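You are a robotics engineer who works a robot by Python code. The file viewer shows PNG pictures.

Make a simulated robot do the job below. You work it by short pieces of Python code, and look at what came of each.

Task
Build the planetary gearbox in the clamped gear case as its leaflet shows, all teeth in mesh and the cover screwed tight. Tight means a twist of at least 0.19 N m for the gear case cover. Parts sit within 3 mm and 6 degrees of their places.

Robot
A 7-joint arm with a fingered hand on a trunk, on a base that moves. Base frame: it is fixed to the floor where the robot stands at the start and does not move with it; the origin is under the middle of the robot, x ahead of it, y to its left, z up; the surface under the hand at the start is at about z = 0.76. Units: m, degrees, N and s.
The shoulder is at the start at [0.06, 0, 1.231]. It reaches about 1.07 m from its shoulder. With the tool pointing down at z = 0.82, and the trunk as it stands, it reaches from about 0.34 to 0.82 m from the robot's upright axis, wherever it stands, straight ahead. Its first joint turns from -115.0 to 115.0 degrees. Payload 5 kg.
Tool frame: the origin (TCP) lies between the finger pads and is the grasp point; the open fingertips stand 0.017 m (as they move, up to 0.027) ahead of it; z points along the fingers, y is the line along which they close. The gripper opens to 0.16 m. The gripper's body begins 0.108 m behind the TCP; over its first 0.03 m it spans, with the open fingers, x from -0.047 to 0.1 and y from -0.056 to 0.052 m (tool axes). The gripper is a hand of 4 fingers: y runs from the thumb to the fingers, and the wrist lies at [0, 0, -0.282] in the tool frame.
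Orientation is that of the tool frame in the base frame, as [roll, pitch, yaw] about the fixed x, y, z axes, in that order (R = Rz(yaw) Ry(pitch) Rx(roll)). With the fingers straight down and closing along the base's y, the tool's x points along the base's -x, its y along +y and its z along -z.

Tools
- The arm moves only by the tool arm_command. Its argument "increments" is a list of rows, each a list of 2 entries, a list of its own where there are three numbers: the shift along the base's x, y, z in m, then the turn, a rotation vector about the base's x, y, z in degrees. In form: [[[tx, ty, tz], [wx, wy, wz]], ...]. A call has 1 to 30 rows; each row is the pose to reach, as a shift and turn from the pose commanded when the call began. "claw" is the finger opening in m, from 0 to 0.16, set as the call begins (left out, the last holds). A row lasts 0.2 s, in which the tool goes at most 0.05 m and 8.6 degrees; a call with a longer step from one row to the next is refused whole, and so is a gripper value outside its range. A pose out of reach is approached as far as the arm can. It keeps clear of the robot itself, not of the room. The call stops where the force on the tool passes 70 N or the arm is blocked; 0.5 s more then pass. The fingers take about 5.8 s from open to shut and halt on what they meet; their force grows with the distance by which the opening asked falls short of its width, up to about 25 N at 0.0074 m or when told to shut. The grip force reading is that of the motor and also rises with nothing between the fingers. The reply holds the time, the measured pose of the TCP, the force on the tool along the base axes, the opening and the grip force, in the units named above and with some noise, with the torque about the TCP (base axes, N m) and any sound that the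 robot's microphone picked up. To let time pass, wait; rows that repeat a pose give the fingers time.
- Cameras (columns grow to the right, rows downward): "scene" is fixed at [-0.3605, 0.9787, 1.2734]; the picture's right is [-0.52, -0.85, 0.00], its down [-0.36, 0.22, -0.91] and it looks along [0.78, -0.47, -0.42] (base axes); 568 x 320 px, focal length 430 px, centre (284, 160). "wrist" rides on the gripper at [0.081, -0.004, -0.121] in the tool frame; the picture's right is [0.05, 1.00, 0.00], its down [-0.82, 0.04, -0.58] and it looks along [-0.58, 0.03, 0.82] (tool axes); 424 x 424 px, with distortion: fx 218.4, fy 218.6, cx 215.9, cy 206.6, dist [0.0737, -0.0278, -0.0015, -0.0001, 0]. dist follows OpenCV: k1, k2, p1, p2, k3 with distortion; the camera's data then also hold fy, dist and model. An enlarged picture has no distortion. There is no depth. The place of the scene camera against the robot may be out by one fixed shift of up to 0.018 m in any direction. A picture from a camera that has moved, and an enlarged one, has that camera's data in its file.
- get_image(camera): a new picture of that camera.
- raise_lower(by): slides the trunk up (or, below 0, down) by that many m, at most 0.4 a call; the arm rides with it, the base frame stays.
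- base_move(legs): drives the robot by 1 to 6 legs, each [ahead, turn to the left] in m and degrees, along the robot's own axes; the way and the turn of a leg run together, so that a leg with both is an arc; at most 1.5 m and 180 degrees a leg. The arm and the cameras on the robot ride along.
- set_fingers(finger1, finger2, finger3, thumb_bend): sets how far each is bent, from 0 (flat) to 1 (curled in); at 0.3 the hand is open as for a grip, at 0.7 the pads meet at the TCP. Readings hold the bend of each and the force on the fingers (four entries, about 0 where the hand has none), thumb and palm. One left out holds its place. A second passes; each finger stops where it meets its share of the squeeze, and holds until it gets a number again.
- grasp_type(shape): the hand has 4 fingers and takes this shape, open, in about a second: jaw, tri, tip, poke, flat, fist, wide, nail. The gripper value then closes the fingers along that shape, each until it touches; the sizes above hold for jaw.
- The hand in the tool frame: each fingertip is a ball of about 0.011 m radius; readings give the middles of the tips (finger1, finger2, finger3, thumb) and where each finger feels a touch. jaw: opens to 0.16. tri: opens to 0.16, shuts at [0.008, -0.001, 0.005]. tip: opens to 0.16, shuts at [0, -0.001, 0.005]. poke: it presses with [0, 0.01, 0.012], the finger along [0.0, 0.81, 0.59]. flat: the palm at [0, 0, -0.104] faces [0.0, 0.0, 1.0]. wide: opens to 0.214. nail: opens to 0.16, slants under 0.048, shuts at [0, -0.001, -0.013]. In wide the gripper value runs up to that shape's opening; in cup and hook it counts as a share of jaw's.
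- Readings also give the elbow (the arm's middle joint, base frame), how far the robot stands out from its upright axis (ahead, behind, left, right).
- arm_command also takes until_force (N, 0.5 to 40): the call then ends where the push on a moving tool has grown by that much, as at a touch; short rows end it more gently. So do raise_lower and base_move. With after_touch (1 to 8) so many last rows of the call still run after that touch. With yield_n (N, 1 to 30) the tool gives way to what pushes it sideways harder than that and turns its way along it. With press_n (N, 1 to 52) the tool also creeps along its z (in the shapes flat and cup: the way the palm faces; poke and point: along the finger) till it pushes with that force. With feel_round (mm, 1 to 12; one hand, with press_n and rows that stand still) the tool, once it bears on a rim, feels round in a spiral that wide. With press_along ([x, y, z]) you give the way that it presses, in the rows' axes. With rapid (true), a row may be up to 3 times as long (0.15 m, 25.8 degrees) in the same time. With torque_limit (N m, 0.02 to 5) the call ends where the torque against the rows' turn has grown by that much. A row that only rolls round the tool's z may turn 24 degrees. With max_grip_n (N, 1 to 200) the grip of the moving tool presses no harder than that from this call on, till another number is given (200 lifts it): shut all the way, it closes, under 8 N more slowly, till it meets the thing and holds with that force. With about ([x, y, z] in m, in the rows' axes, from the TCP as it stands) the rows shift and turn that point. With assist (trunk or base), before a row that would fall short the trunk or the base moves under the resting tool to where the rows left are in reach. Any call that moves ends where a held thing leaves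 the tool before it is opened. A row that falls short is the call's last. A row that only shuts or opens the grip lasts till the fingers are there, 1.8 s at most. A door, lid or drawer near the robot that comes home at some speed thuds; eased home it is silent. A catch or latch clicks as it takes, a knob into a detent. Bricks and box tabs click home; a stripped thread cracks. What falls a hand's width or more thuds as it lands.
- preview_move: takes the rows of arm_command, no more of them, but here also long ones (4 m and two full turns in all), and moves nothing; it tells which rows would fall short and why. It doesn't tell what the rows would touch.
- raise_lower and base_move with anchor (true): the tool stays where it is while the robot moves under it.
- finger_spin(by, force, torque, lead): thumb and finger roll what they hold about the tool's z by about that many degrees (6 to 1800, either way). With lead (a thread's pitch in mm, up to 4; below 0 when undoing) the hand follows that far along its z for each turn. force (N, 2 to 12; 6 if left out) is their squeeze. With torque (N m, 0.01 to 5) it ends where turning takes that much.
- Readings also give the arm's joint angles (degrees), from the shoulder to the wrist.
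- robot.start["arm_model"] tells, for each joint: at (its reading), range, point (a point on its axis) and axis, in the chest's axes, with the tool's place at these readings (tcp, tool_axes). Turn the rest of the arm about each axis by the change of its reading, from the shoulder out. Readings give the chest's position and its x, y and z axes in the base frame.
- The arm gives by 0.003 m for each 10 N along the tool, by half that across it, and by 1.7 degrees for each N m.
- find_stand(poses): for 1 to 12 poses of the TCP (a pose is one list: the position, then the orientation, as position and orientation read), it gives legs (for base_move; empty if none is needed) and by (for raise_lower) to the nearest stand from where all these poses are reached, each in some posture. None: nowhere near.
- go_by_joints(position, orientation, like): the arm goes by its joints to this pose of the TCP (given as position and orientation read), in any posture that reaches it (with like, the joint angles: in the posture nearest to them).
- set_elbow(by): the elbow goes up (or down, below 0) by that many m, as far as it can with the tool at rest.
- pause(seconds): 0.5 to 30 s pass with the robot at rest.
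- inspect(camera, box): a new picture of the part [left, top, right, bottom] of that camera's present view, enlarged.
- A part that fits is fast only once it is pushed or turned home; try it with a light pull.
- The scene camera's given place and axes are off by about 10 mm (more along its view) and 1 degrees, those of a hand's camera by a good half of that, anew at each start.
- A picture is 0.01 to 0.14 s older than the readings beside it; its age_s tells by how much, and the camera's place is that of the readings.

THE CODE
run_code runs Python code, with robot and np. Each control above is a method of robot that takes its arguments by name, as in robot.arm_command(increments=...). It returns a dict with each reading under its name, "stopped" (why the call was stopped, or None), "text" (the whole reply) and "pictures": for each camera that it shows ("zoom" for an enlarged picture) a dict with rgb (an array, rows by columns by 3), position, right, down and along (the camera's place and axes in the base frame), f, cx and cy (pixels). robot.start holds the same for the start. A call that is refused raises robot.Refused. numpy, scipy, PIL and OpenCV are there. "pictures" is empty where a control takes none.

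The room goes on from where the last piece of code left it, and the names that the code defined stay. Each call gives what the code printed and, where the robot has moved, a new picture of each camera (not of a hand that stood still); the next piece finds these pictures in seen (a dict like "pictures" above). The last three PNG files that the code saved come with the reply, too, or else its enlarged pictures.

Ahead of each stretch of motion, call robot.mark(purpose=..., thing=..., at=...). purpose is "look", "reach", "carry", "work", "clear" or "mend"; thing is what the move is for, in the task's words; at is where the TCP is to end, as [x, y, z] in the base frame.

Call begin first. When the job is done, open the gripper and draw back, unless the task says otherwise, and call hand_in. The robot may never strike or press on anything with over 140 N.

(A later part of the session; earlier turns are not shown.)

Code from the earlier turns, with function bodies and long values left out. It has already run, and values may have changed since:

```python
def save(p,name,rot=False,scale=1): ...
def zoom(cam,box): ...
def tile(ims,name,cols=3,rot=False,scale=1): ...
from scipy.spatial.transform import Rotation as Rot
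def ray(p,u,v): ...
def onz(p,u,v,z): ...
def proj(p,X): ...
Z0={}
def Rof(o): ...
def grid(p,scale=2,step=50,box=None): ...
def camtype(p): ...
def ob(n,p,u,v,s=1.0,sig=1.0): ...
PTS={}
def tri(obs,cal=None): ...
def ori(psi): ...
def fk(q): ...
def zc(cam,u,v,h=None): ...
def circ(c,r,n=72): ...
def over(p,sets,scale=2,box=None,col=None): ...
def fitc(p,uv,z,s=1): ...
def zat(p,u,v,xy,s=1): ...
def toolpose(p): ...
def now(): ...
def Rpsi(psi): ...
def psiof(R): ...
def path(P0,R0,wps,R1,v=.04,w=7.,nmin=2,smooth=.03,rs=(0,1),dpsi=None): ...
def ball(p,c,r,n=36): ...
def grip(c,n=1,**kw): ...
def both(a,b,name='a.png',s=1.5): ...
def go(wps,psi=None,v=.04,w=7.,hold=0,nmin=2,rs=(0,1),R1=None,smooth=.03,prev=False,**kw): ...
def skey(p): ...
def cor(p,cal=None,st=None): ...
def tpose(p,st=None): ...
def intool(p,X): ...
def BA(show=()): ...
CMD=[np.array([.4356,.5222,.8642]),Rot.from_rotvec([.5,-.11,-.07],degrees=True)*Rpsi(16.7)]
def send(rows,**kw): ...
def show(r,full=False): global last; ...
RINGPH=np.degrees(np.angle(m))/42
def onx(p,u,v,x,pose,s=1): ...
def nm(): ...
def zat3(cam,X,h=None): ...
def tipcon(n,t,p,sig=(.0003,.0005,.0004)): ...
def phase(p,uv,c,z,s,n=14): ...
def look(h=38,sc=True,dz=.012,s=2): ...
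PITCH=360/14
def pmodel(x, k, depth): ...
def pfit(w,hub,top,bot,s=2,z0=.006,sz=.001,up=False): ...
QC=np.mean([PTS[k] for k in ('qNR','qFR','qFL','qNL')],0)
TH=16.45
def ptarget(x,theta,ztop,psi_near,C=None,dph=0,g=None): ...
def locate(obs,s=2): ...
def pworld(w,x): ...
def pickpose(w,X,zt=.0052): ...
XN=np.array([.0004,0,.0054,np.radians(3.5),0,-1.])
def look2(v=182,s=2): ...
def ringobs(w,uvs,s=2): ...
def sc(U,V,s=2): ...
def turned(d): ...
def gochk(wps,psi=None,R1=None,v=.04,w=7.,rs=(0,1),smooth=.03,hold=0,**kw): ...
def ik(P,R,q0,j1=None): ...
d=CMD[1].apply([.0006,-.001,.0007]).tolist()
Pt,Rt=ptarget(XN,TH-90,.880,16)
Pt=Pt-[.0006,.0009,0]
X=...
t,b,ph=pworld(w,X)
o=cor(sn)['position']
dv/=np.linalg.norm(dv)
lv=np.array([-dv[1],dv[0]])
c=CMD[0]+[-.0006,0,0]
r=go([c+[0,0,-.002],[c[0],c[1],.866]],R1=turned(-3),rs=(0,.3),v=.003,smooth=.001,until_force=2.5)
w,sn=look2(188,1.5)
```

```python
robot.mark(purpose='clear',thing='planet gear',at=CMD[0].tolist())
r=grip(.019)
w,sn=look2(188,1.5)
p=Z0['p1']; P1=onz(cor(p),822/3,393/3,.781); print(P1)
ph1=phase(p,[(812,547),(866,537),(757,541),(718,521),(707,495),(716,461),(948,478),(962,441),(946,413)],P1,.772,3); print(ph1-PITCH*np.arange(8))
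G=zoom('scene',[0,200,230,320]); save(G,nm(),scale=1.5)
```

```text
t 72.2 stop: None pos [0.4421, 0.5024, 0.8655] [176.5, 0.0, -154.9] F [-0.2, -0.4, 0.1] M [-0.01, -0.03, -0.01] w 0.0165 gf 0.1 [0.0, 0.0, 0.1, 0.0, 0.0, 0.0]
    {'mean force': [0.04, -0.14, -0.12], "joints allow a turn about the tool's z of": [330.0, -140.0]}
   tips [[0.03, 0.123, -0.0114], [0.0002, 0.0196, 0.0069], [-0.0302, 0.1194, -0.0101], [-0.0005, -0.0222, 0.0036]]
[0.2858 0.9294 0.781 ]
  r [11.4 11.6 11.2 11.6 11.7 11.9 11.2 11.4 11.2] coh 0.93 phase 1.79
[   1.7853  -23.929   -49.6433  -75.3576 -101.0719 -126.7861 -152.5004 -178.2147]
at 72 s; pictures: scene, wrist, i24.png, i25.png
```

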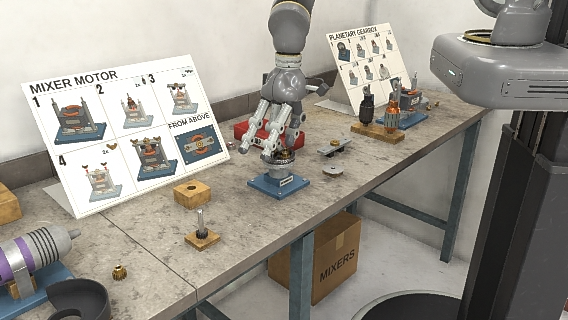

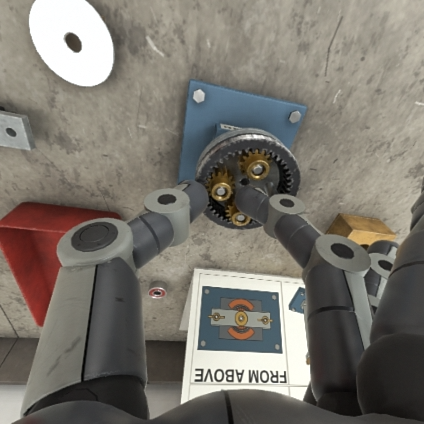

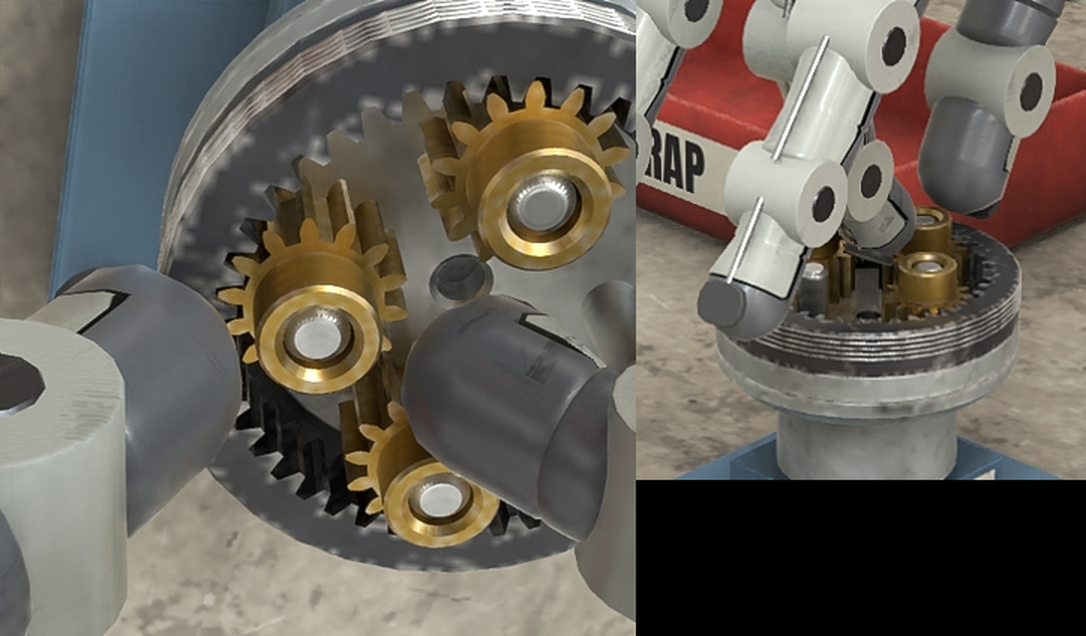

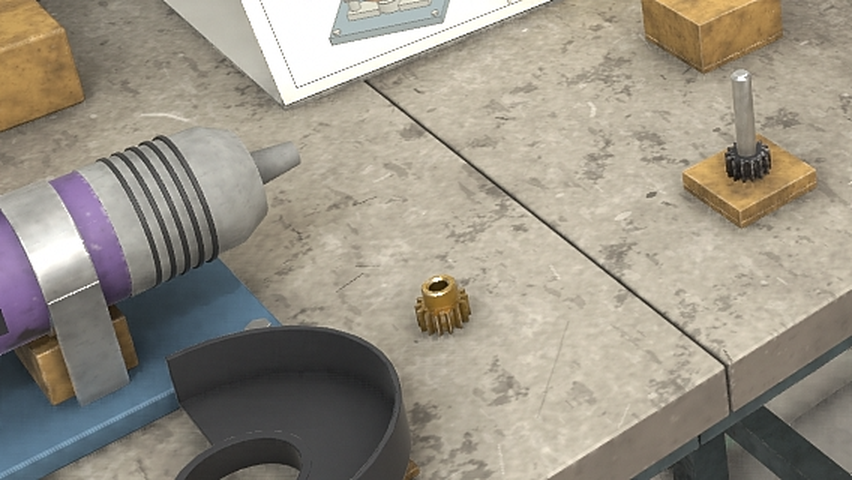

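```python
nv=np.array([.954,.299,0])
ft=onz(cor(G),103/1.5,392/1.5,.772); o,d=ray(cor(G),298/1.5,153/1.5); print('strap',ft,'spindle',o+d*((ft-o)@nv+.036)/(d@nv))
print('guard',[onz(cor(G),u/1.5,v/1.5,z) for z in (.785,.8) for u,v in ((330,329),(380,355),(400,400))])
robot.mark(purpose='reach',thing='planet gear',at=[P1[0],P1[1],0.786])
c=CMD[0]
r=gochk([[c[0],c[1],.905],[P1[0],P1[1],.905],[P1[0],P1[1],.815]],-125,v=.04,w=8.2,claw=.03,smooth=.05,rs=(.03,.85),hold=1)
w=zc('wrist',221,186,38); sn=zat3('scene',P1+[0,0,.015]); both(w,sn['rgb'][:,134:434],nm(),s=2)
```

```text
strap [0.2965 1.0687 0.772 ] spindle [0.3645 0.9723 0.8221]
guard [array([0.2732, 0.9779, 0.785 ]), array([0.2446, 0.9618, 0.785 ]), array([0.2118, 0.9595, 0.785 ]), array([0.2535, 0.9782, 0.8   ]), array([0.2258, 0.9626, 0.8   ]), array([0.194 , 0.9604, 0.8   ])]
t 77.7 stop: None pos [0.285, 0.9301, 0.8151] [-180.0, 0.0, 55.1] F [0.0, -0.1, -0.9] M [0.0, -0.03, -0.02] w 0.0281 gf 0.1 [0.1, 0.0, 0.0, 0.0, 0.1, 0.1]
    {"joints allow a turn about the tool's z of": [100.0, -280.0]}
   cmd [0.2858 0.9294 0.815 ] psi -125.0 meas err mm [-0.7  0.8  0.1] rot err [ 0.08  0.08 -0.15] q [-32.6, 78.3, -25.5, 48.4, 11.0, 68.3, 83.1]
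at 78 s; pictures: scene, wrist, i26.png
```

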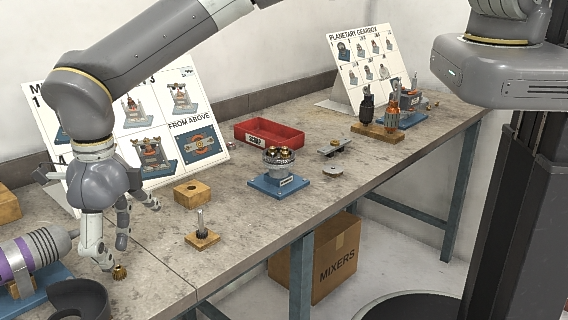

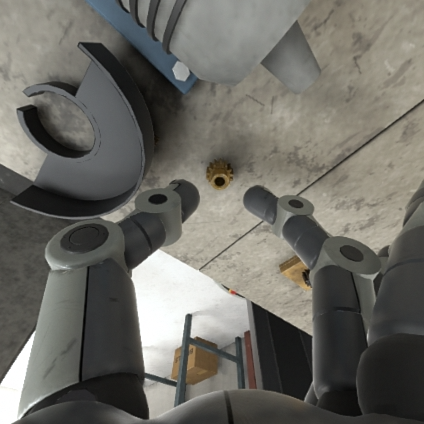

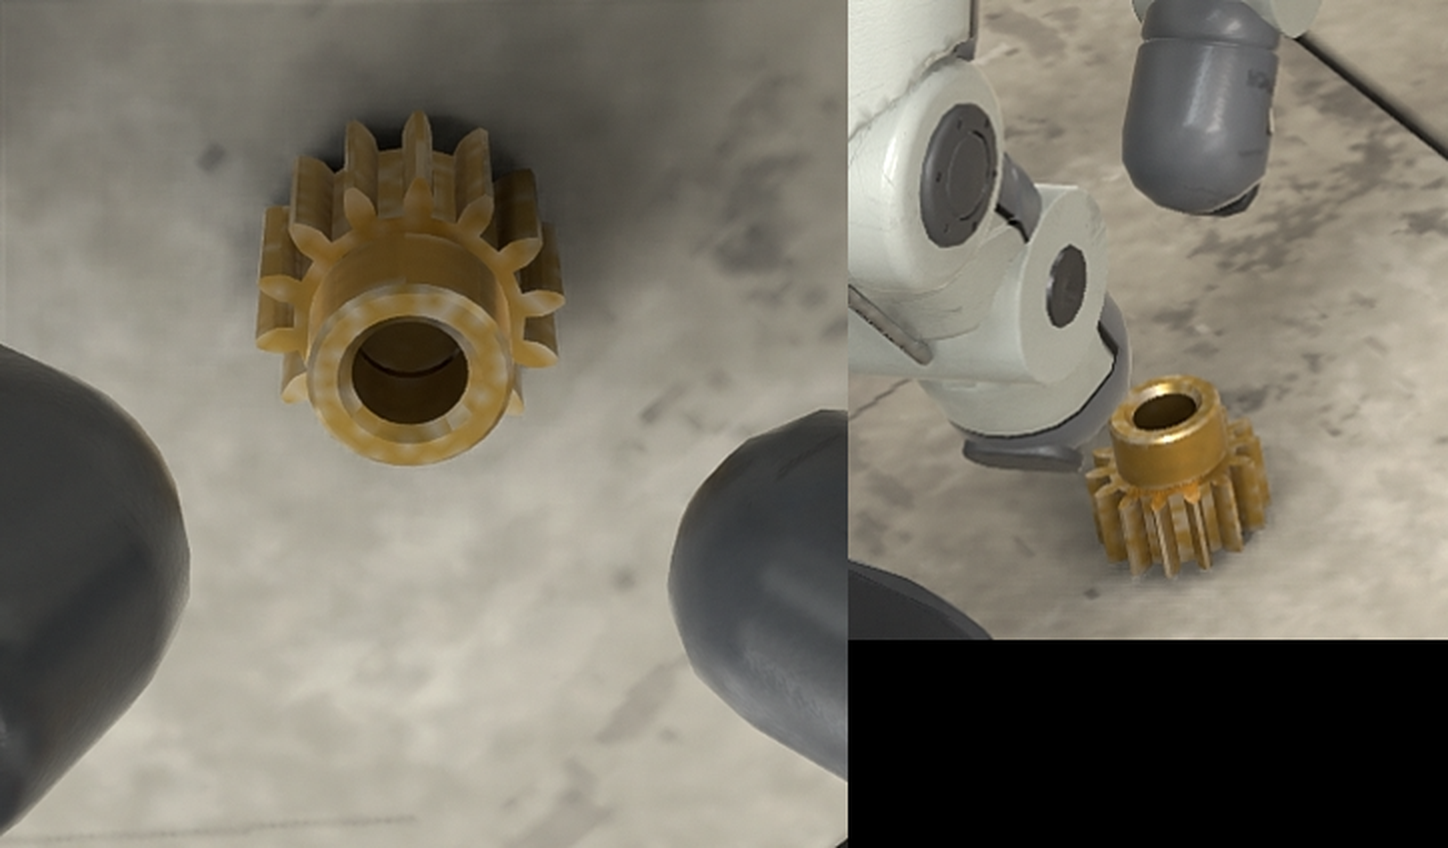

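```python
ob('p1',w,410,379,2); ob('p1',Z0['p1'],822,393,3)
BA(('p1',))
h=intool(w,PTS['p1']); print(h*1e3)
W=seen['wrist']
gc=tri([(W,77,43),(G,168/1.5,357/1.5)]); print('guard corner',gc)
rim=np.array([intool(w,onz(cor(W),u,v,gc[2])) for u,v in ((143,150),(143,175),(132,197),(115,210))])*1e3; print(rim)
X=pfit(w,(410,379),{0:(418,178),1:(489,194),2:(542,240),3:(564,301),4:(557,361),-1:(347,190),-2:(290,228),-3:(259,286),-4:(256,346)},{0:(418,112),1:(484,128),2:(533,170),-1:(351,122),-2:(298,157)},z0=h[2],sz=.0003)
Pt,psi=pickpose(w,X); print(Pt,psi)
assert .783<Pt[2]<.789
```

```text
scene [-0.0055  0.006  -0.0086 -0.015  -0.005  -0.0133] [0.0016 0.0019 0.0015 0.0017 0.0013 0.0012]
wrist [-0.003  -0.0016 -0.0024 -0.0038 -0.004  -0.0082] [0.0005 0.0005 0.0006 0.002  0.002  0.0016] cost 21.8 n 100
p1 [0.2836 0.9294 0.7828] [0.0007 0.0005 0.0009] maxres 0.1
[-1.8377 -0.4543 32.1985]
guard corner [0.2688 1.0395 0.8003]
[[ 27.9244 -52.0598  14.7951]
 [  9.9272 -54.6048  14.7924]
 [ -8.8946 -65.1471  14.8065]
 [-21.7956 -79.9556  14.8324]]
hub top mm [-2.49 -0.41 33.14] tilt [-0.4 -0.6] phase -0.5 bottom [-2.71 -0.28 54.14] rms 1.41 sd [0.13 0.04 0.24] [0.2 0.2]
[0.2841 0.9275 0.7871] -124.46046212508581
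at 78 s; pictures: none, as the robot has not moved
```

```python
r=go(Pt+[0,.0003,0],psi,v=.008,until_force=3,claw=.028)
w,sn=look(s=1.5)
```

```text
t 79.6 stop: None pos [0.2846, 0.9283, 0.787] [-180.0, 0.0, 55.4] F [0.7, -0.5, -0.3] M [0.0, -0.02, 0.01] w 0.0263 gf 0.1 [0.0, 0.0, 0.0, 0.0, 0.0, 0.0]
    {"joints allow a turn about the tool's z of": [100.0, -280.0]}
   cmd [0.2841 0.9278 0.7871] psi -124.5 meas err mm [0.2 0.6 0.2] rot err [-0.01  0.07 -0.19] q [-32.2, 81.2, -25.0, 46.6, 11.6, 66.9, 83.4]
at 80 s; pictures: scene, wrist, i27.png
```

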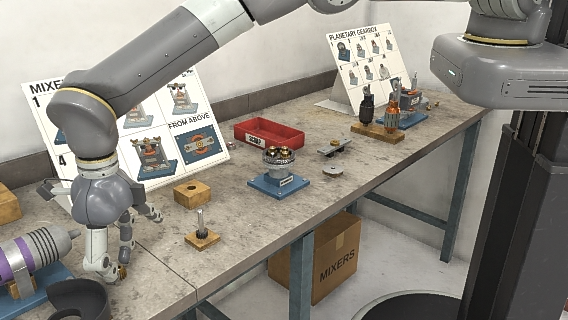

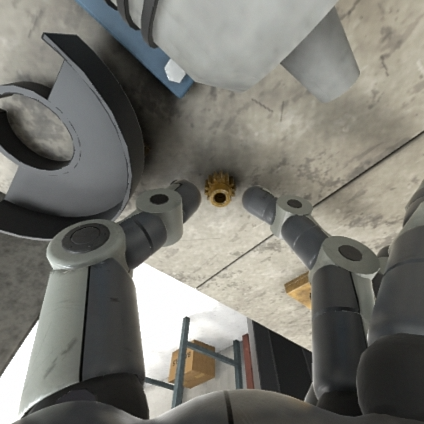

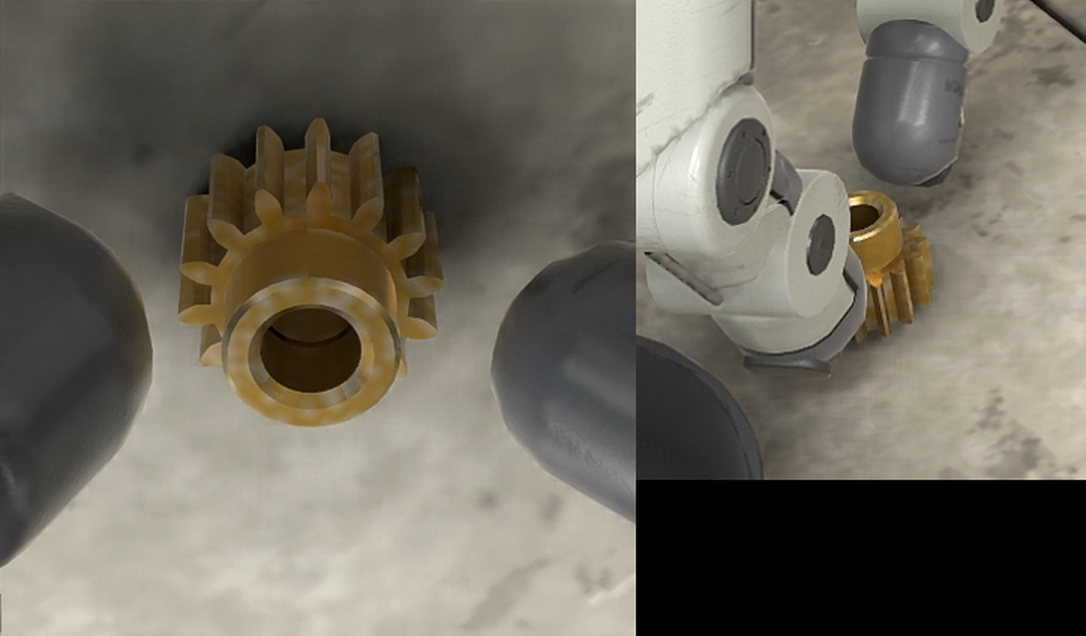

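```python
r=grip(0,n=3,max_grip_n=8)
assert r['finger_force']>4
XN=np.array([.0003,0,.0048,np.radians(3.5),0,-1.])
Pt,Rt=ptarget(XN,TH+90,.880,-74); print(Pt,psiof(Rt))
robot.mark(purpose='carry',thing='planet gear',at=[Pt[0],Pt[1],0.866])
c=CMD[0]
r=gochk([[c[0],c[1],.905],[Pt[0],Pt[1],.915],Pt-[0,.0006,0]],R1=Rt,v=.038,smooth=.04,hold=1,rs=(.2,.95))
w,sn=look2(196)
```

```text
t 81.5 stop: None pos [0.2844, 0.9285, 0.7871] [-180.0, 0.0, 55.4] F [0.3, 0.0, 0.3] M [0.0, 0.01, 0.0] w 0.0091 gf 7.8 [0.1, 7.2, 0.1, 0.0, 6.7, 0.0]
    {'mean force': [0.16, 0.11, 0.19], 'touch': [None, [-0.0002, 0.0061, 0.0069], None, [0.0009, -0.0076, 0.0066]], "joints allow a turn about the tool's z of": [100.0, -280.0]}
   tips [[0.0296, 0.1059, 0.0], [0.0, 0.0142, 0.0059], [-0.0302, 0.1023, 0.0012], [0.0, -0.0186, 0.0048]]
[0.4295 0.5429 0.8848] -74.58036786155151
t 85.7 stop: None pos [0.43, 0.5446, 0.8853] [176.4, -0.1, 105.5] F [0.5, 0.5, -0.4] M [0.04, 0.03, 0.02] w 0.009 gf 7.9 [0.0, 6.9, 0.1, 0.0, 6.6, 0.0]
    {'touch': [None, [0.0001, 0.0064, 0.0064], None, [0.0008, -0.0072, 0.0061]], "joints allow a turn about the tool's z of": [220.0, -250.0]}
   cmd [0.4295 0.5423 0.8848] psi -74.6 meas err mm [0.1 1.6 0.7] rot err [ 0.15 -0.   -0.06] q [-3.2, 35.8, -10.3, 125.3, 9.1, 19.4, 17.5]
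at 86 s; pictures: scene, wrist, i28.png
```

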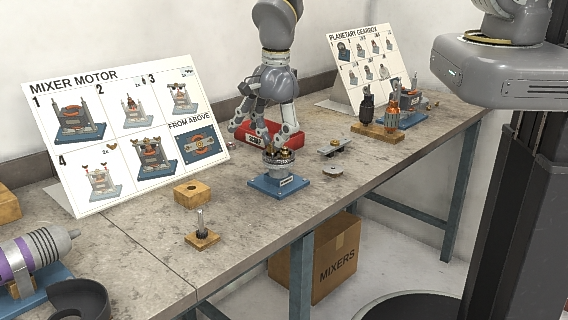

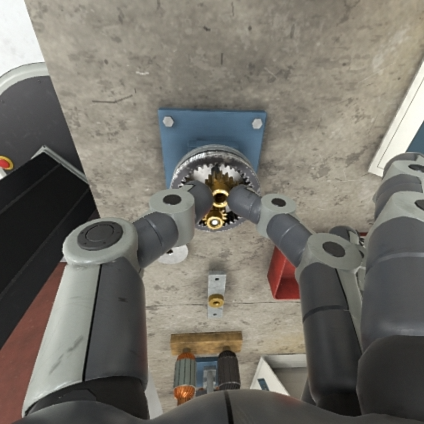

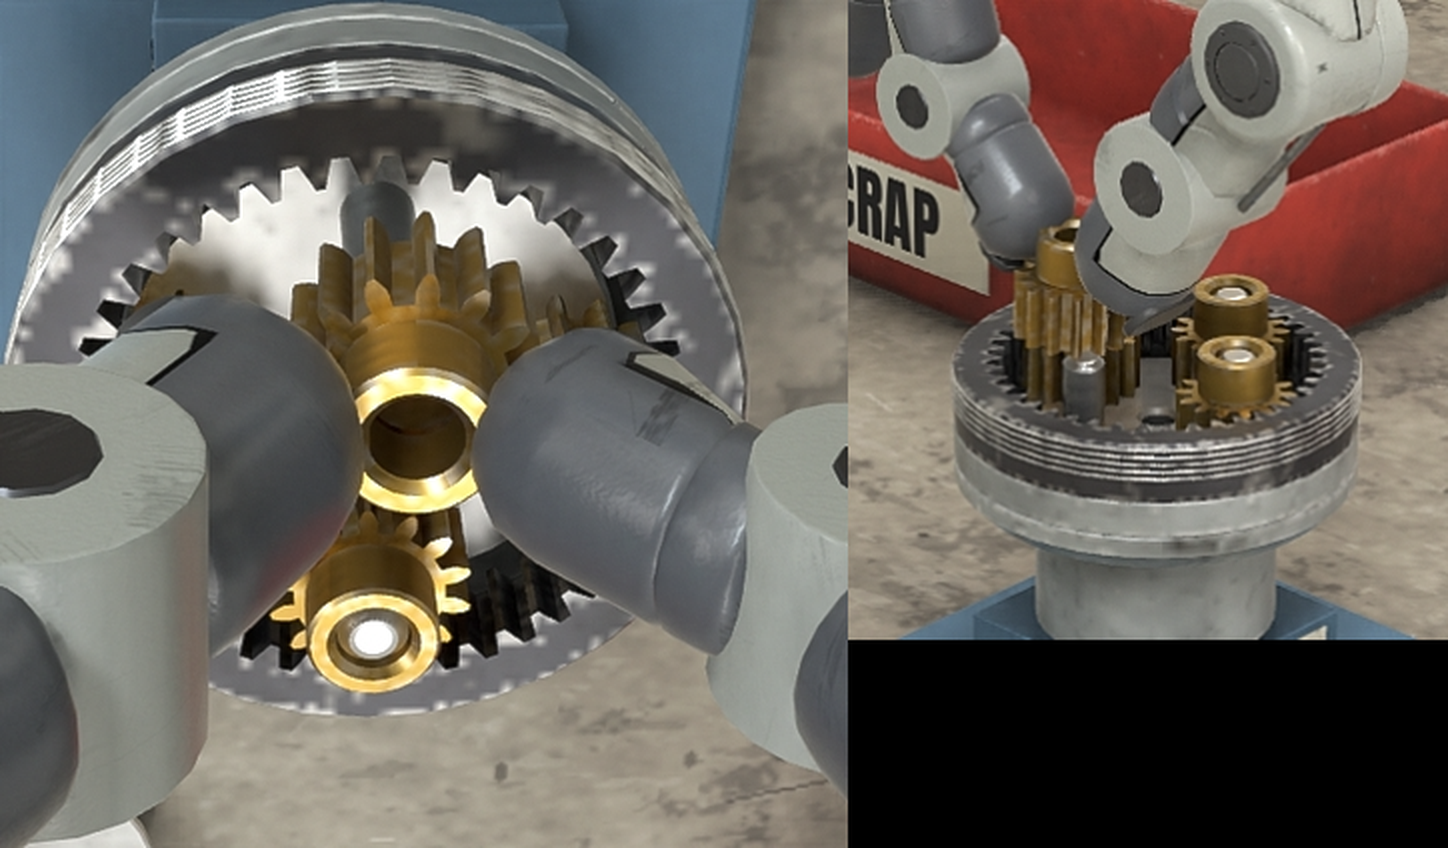

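```python
locate([(w,'qFR',(373,638))]+ringobs(w,[(391,155),(341,157),(291,168),(245,186),(203,208),(441,160),(488,173),(534,190),(577,213),(245,657),(288,670),(450,667),(490,657),(528,641)]))
X=pfit(w,(420,445),{0:(431,275),1:(488,292),2:(530,329),-1:(368,281),-2:(317,312)},{0:(425,211),1:(480,228),2:(519,263),-1:(368,217),-2:(321,247)},z0=.0052,sz=.0004)
t,b,ph=pworld(w,X); print('pin',PTS['qNL'],'want',(3*RINGPH-2*TH)%PITCH)
print('pin base',onz(cor(w),379/2,181/2,.8338))
o=cor(sn)['position'];dv=(b-o)[:2];dv/=np.linalg.norm(dv);lv=np.array([-dv[1],dv[0]])
print('lateral scene (left+) planet-pin mm',((zat(sn,*sc(1036,250),b)-zat(sn,*sc(1084,358),b))[:2]@lv-.0075)*1e3,((zat(sn,*sc(1014,325),b)-zat(sn,*sc(1084,358),b))[:2]@lv-.0118)*1e3,'predicted',(t-PTS['qNL'])[:2]@lv*1e3,(b-PTS['qNL'])[:2]@lv*1e3, 'pin',zat(sn,*sc(1084,358),PTS['qNL']))
```

```text
station [0.6 1.1 0.  2.2 0.2 1.5] res [ 0.9  1.4  0.5  0.9 -0.2  1.4 -0.3  0.7 -1.3 -0.3 -2.5  0.2  0.8  0.4  1.8 -0.9  1.3 -0.5 -0.4 -0.2  0.5 -0.3 -1.9 -1.2  0.5  0.2  0.4 -1.1  0.4
 -1.4] tool-CMD mm [0.42 2.28 0.63]
hub top mm [-0.38 -0.28  5.62] tilt [ 1.5 -0.5] phase 2.3 bottom [-0.57 -0.82 26.61] rms 0.98 sd [0.21 0.05 0.33] [0.3 0.3]
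top [0.43   0.5443 0.8798] bottom [0.4308 0.5444 0.8588] phase 0.2
pin [0.4293 0.5433 0.854 ] want 3.5624892813056412
pin base [0.4281 0.5469 0.8338]
lateral scene (left+) planet-pin mm 1.6351703754594742 1.6467819962886123 predicted 1.2000299278423914 1.673152499448558 pin [0.429  0.5427 0.8539]
at 86 s; pictures: none, as the robot has not moved
```

```python
Pt,Rt=ptarget(X,TH+90.4,.8778,-74); off=tpose(w)[0]-CMD[0]; Pt=Pt-off+[-.0002,-.0002,0]; print(Pt,psiof(Rt),CMD[0])
r=go([Pt,[Pt[0],Pt[1],.8662]],R1=Rt,rs=(0,.2),v=.003,smooth=.001,until_force=2.5)
w,sn=look2(196,1.5)
```

```text
[0.4289 0.5411 0.8828] -72.0469475607613 [0.4295 0.5423 0.8848]
t 87.7 stop: None pos [0.4301, 0.5419, 0.8669] [178.7, -0.6, 107.7] F [-0.4, 0.9, -0.5] M [-0.02, 0.03, 0.02] w 0.009 gf 7.8 [0.0, 7.0, 0.1, 0.0, 6.7, 0.1]
    {'touch': [None, [-0.0004, 0.0062, 0.0068], None, [0.0005, -0.0083, 0.0067]], "joints allow a turn about the tool's z of": [220.0, -250.0]}
   cmd [0.4289 0.5411 0.8662] psi -72.0 meas err mm [1.  1.2 1.3] rot err [-0.01  0.19 -0.3 ] q [1.2, 38.5, -7.0, 123.6, 9.2, 19.8, 13.5]
at 88 s; pictures: scene, wrist, i29.png
```

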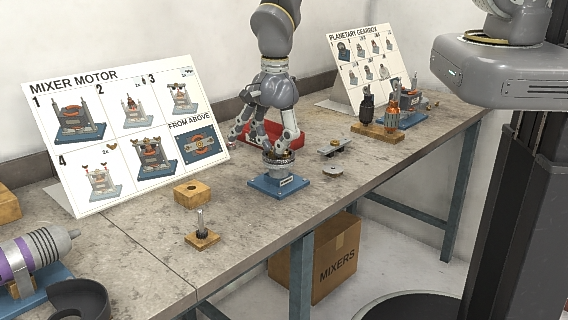

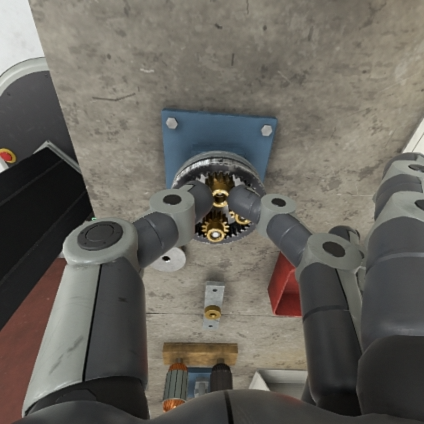

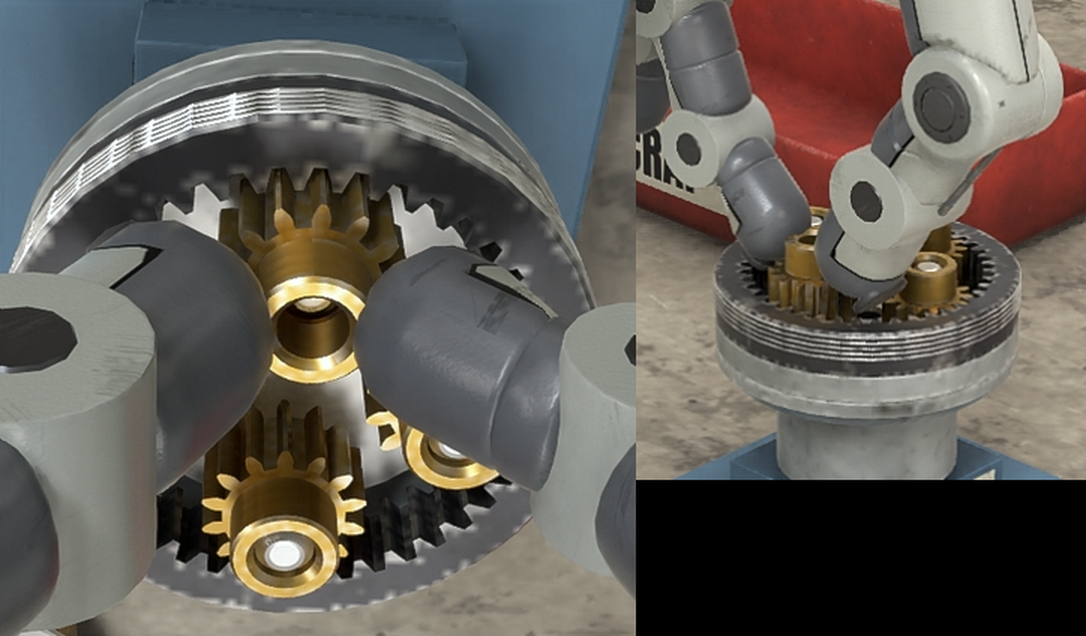

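```python
robot.mark(purpose='clear',thing='planet gear',at=CMD[0].tolist())
r=grip(.02)
w,sn=look2(206,1.5)
Z0['sun2']=zc('scene',202,229); save(grid(Z0['sun2'],4,box=(150,20,420,310)),nm())
p=Z0['sun']
b1=onz(cor(p),406/1.5,(925-480)/1.5,.7605); print('block near corner',b1,'top',zat(p,402,881-480,b1,1.5))
zt=zat(p,402,881-480,b1,1.5)[2]
SUN=(onz(cor(p),264/1.5,(792-480)/1.5,zt)+onz(cor(p),583/1.5,(782-480)/1.5,zt))/2; print(SUN,'shaft top',zat(p,403,552-480,SUN,1.5),'gear top',zat(p,420,742-480,SUN,1.5),'dia',np.linalg.norm(zat(p,380,570-480,SUN,1.5)-zat(p,429,567-480,SUN,1.5)))
```

```text
t 89.2 stop: None pos [0.4289, 0.542, 0.8658] [178.7, -0.6, 107.7] F [0.5, 0.2, 0.7] M [0.01, -0.02, -0.01] w 0.0179 gf 0.0 [0.0, 0.0, 0.0, 0.0, 0.0, 0.0]
    {'mean force': [0.17, 0.01, 0.01], "joints allow a turn about the tool's z of": [220.0, -250.0]}
   tips [[0.0301, 0.1227, -0.0136], [0.0, 0.0192, 0.0075], [-0.0296, 0.1229, -0.0129], [0.0004, -0.0217, 0.0041]]
block near corner [0.2813 0.7835 0.7605] top [0.2813 0.7835 0.772 ]
[0.3109 0.7673 0.772 ] shaft top [0.3109 0.7674 0.8328] gear top [0.3109 0.7673 0.7839] dia 0.010296080164220442
at 89 s; pictures: scene, wrist, i30.png, i31.png
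```

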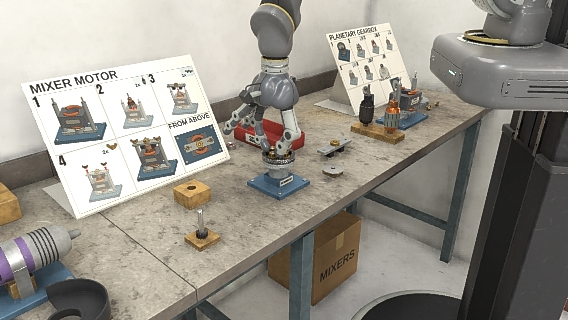

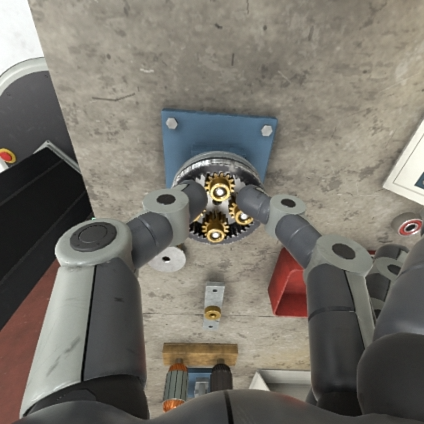

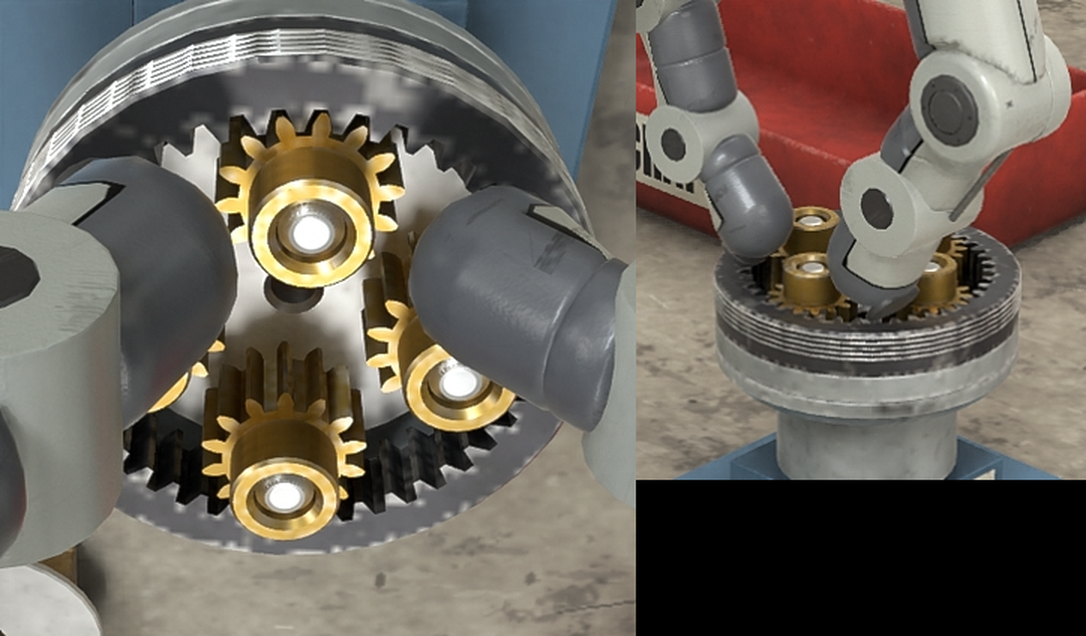

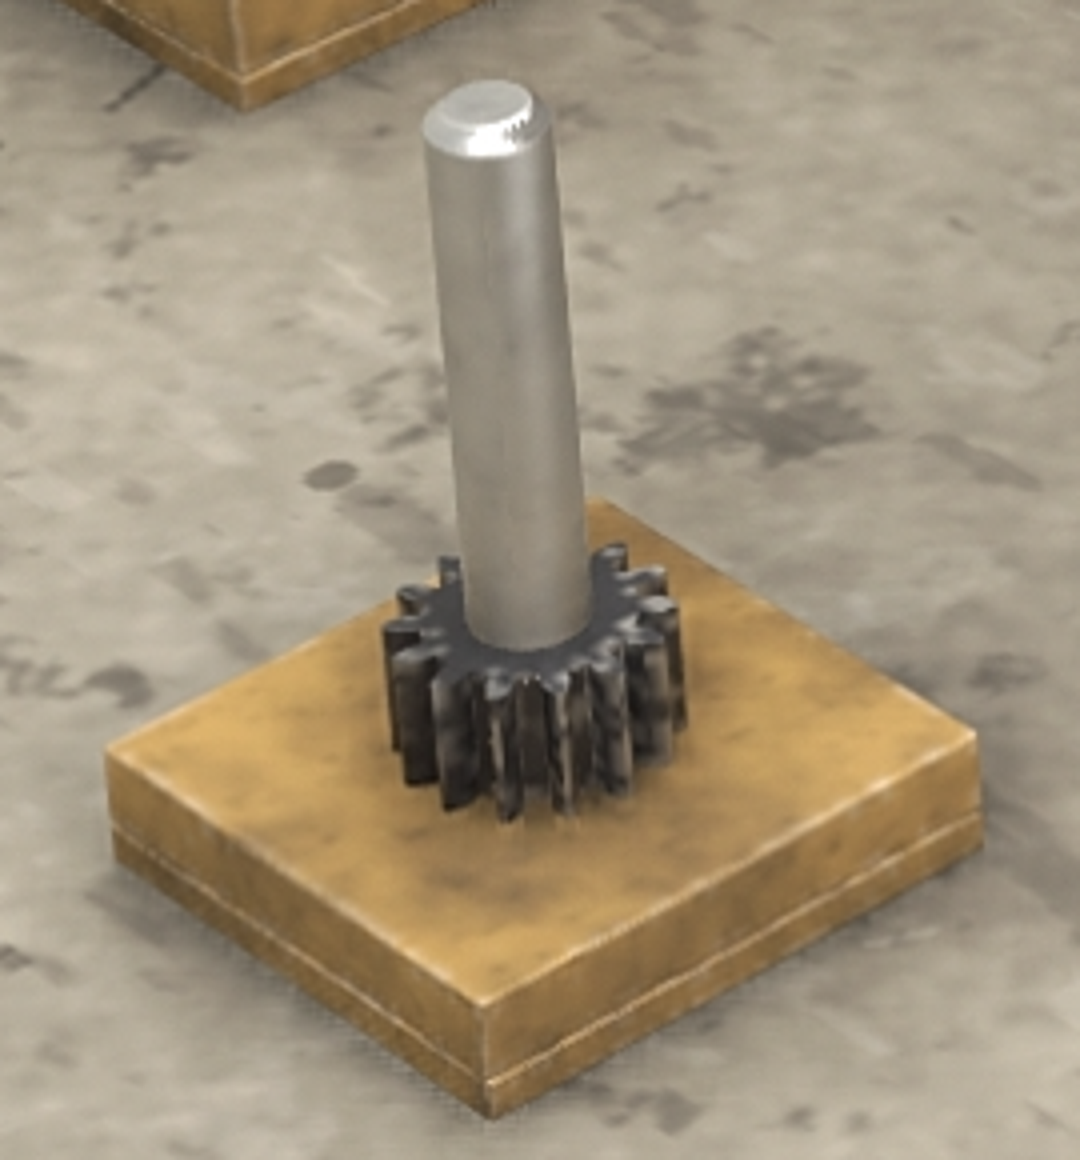

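```python
robot.mark(purpose='reach',thing='sun gear',at=[SUN[0],SUN[1],0.823])
def Rtilt(psi,a=-3.5): return Rpsi(psi)*Rot.from_euler('x',a,degrees=True)
c=CMD[0]
r=gochk([[c[0],c[1],.90],[SUN[0]-.001,SUN[1]-.001,.885],[SUN[0]-.001,SUN[1]-.001,.824]],R1=Rtilt(-72),v=.035,claw=.028,smooth=.04,rs=(.05,.85),hold=1)
w=zc('wrist',221,190,40); sn=zat3('scene',SUN+[0,0,.035]); both(w,sn['rgb'][:,134:434],nm(),s=2)
```

```text
t 92.3 stop: None pos [0.3096, 0.7664, 0.8239] [176.5, -0.2, 108.0] F [0.5, 0.0, 0.1] M [0.01, -0.01, 0.0] w 0.0258 gf 0.0 [0.0, 0.0, 0.0, 0.1, 0.0, 0.1]
    {"joints allow a turn about the tool's z of": [180.0, -260.0]}
   cmd [0.3099 0.7663 0.824 ] psi -72.0 meas err mm [-0.1 -0.3  0.2] rot err [ 0.14  0.08 -0.02] q [-27.5, 55.0, -12.5, 95.7, 6.8, 33.5, 36.9]
at 92 s; pictures: scene, wrist, i32.png
```

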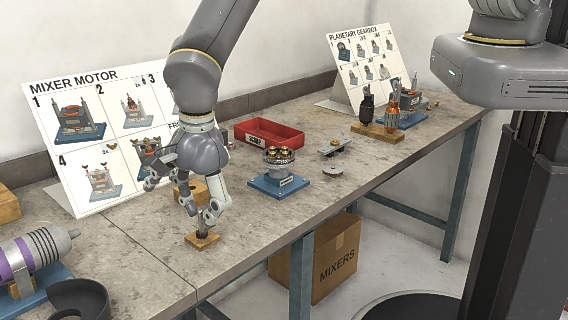

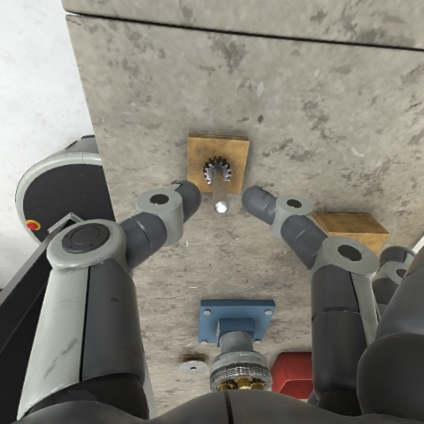

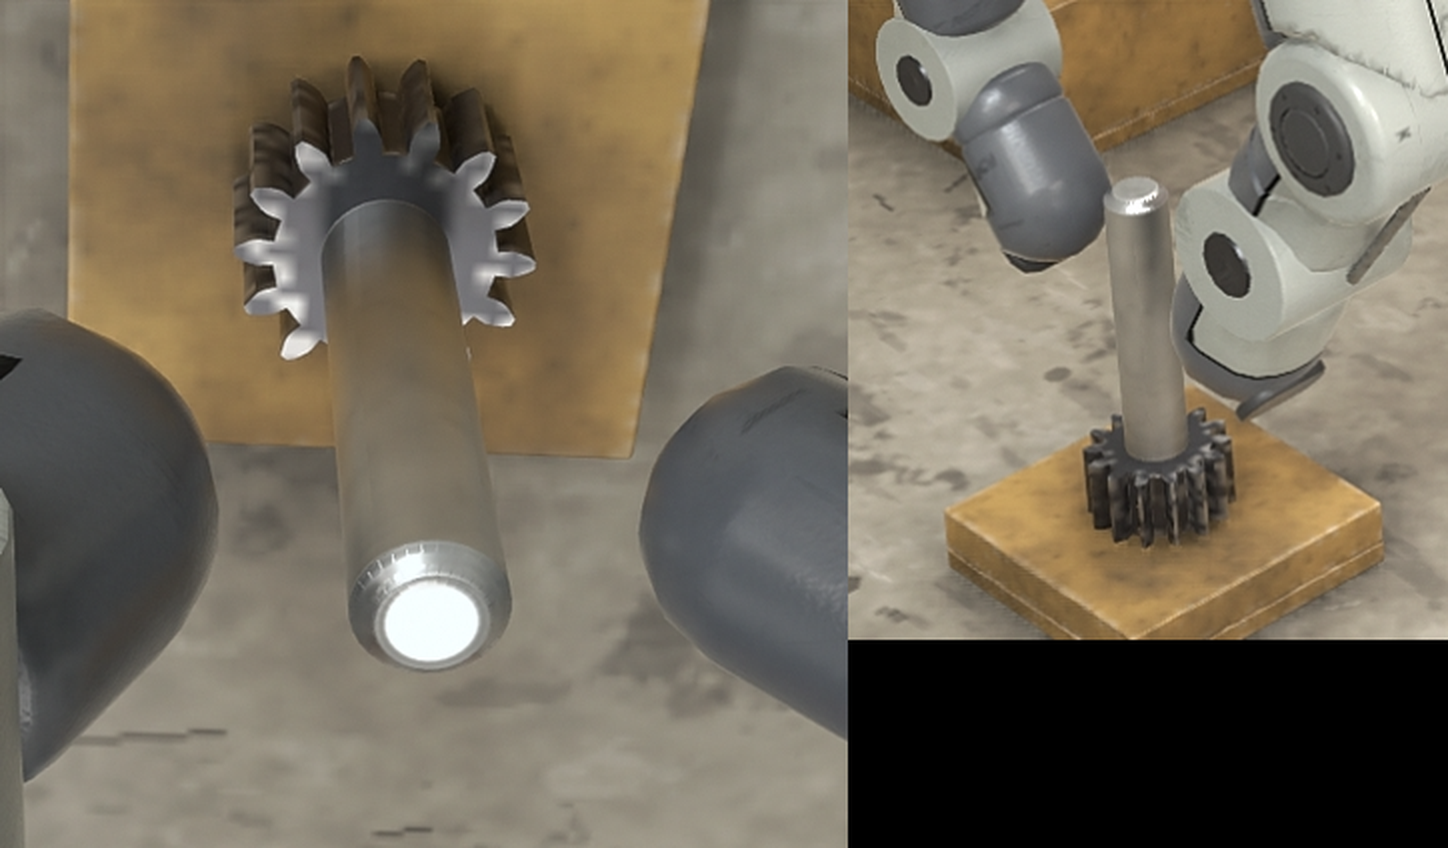

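```python
ob('sunT',w,432,623,2); ob('sunT',sn,*sc(1136,189))
BA(('sunT',))
h=intool(w,PTS['sunT']); print(h*1e3, intool(w,PTS['sunT']-[0,0,.014])*1e3)
ttop=[(365,118),(432,123),(492,155),(528,206),(535,265),(513,322),(297,144),(252,192),(235,250),(246,308),(283,356)]
for dz in (.048,.049,.05):
    cc_,rr,e=fitc(w,ttop,PTS['sunT'][2]-dz,2); print(dz,(cc_-PTS['sunT'])*1e3,rr,e)
phs=phase(w,ttop,cc_,cc_[2],2)
phase(w,[(357,56),(422,60),(477,90),(295,80),(252,127)],cc_,cc_[2]-.012,2)
```

```text
scene [-0.0052  0.0057 -0.0087 -0.0152 -0.0051 -0.0133] [0.0016 0.0018 0.0015 0.0017 0.0013 0.0012]
wrist [-0.003  -0.0016 -0.0025 -0.0038 -0.0039 -0.0083] [0.0005 0.0004 0.0006 0.002  0.002  0.0016] cost 22.0 n 101
sunT [0.309  0.7677 0.8339] [0.001  0.0006 0.0011] maxres 0.1
[ 2.0954  0.2584 -9.4654] [ 2.0545 -0.5883  4.5076]
0.048 [  0.1839  -0.2887 -48.    ] 0.011580875716780811 4.208966642752907e-05
0.049 [  0.4275  -0.7455 -49.    ] 0.011653305966120865 4.2352907749551617e-05
0.05 [  0.6711  -1.2022 -50.    ] 0.011725736215460934 4.261614907157634e-05
  r [11.8 11.7 11.7 11.7 11.7 11.8 11.8 11.7 11.7 11.7 11.7] coh 0.99 phase -9.21
  r [11.7 11.7 11.7 11.7 11.6] coh 1.00 phase -9.16
at 92 s; pictures: none, as the robot has not moved
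```

```python
d=CMD[1].apply([.0017,-.0003,0]).tolist()
r=send([[d,[0,0,0]]]*2,claw=.018)
r=grip(0,n=3,max_grip_n=10)
assert r['finger_force']>5
w=zc('wrist',221,190,40); sn=zat3('scene',SUN+[0,0,.035]); both(w,sn['rgb'][:,134:434],nm(),s=1.3)
# wanted sun phase: at the far pin the planet shows a gap to the sun -> sun tooth along TH
want=TH
dpsi=(want-phs+PITCH/2)%PITCH-PITCH/2; print(dpsi)
robot.mark(purpose='carry',thing='sun gear',at=[QC[0],QC[1],0.886])
c=CMD[0]; q=QC+[-.0004,-.001,0]
r=gochk([[c[0],c[1],.935],[q[0],q[1],.94],[q[0],q[1],.918]],R1=turned(dpsi),v=.028,smooth=.04,hold=1,rs=(.2,.9))
w=zc('wrist',219,175,52); sn=zc('scene',278,142); both(w,sn['rgb'][:,134:434],nm(),s=2.4)
```

```text
t 93.1 stop: None pos [0.3087, 0.7679, 0.8234] [176.5, -0.1, 108.0] F [-0.5, 0.2, 0.4] M [-0.01, 0.01, 0.01] w 0.0175 gf 0.0 [0.1, 0.1, 0.0, 0.1, 0.0, 0.1]
    {"joints allow a turn about the tool's z of": [180.0, -250.0]}
   cmd [0.3091 0.7678 0.824 ] psi -72.0 meas err mm [-0.2  0.1  0. ] rot err [ 0.13  0.23 -0.05] q [-27.7, 55.2, -12.6, 95.3, 6.8, 33.7, 37.0]
t 95.0 stop: None pos [0.3087, 0.768, 0.8233] [176.5, -0.2, 108.0] F [-0.2, -0.2, -0.2] M [0.03, 0.01, 0.0] w 0.0069 gf 9.6 [0.1, 8.1, 0.0, 0.1, 8.1, 0.0]
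    {'mean force': [0.01, -0.03, 0.06], 'touch': [None, [-0.0015, 0.0033, 0.0048], None, [-0.0007, -0.0059, 0.0043]], "joints allow a turn about the tool's z of": [180.0, -250.0]}
   tips [[0.0299, 0.0985, 0.0034], [0.0003, 0.0107, 0.0056], [-0.0301, 0.0994, 0.0031], [0.0002, -0.0172, 0.0037]]
-0.057149672717930144
t 98.9 stop: None pos [0.4359, 0.5229, 0.918] [176.5, -0.2, 108.0] F [-0.2, 0.4, -0.5] M [-0.04, 0.05, 0.01] w 0.0069 gf 9.5 [0.1, 8.0, 0.0, 0.0, 8.1, 0.0]
    {'touch': [None, [-0.0008, 0.0035, 0.0055], None, [-0.001, -0.0057, 0.0038]], "joints allow a turn about the tool's z of": [230.0, -240.0]}
   cmd [0.4352 0.5221 0.918 ] psi -72.1 meas err mm [0.2 0.2 0.4] rot err [ 0.09  0.15 -0.04] q [-2.3, 30.2, -12.4, 128.0, 7.9, 22.9, 11.6]
at 99 s; pictures: scene, wrist, i33.png, i34.png
```

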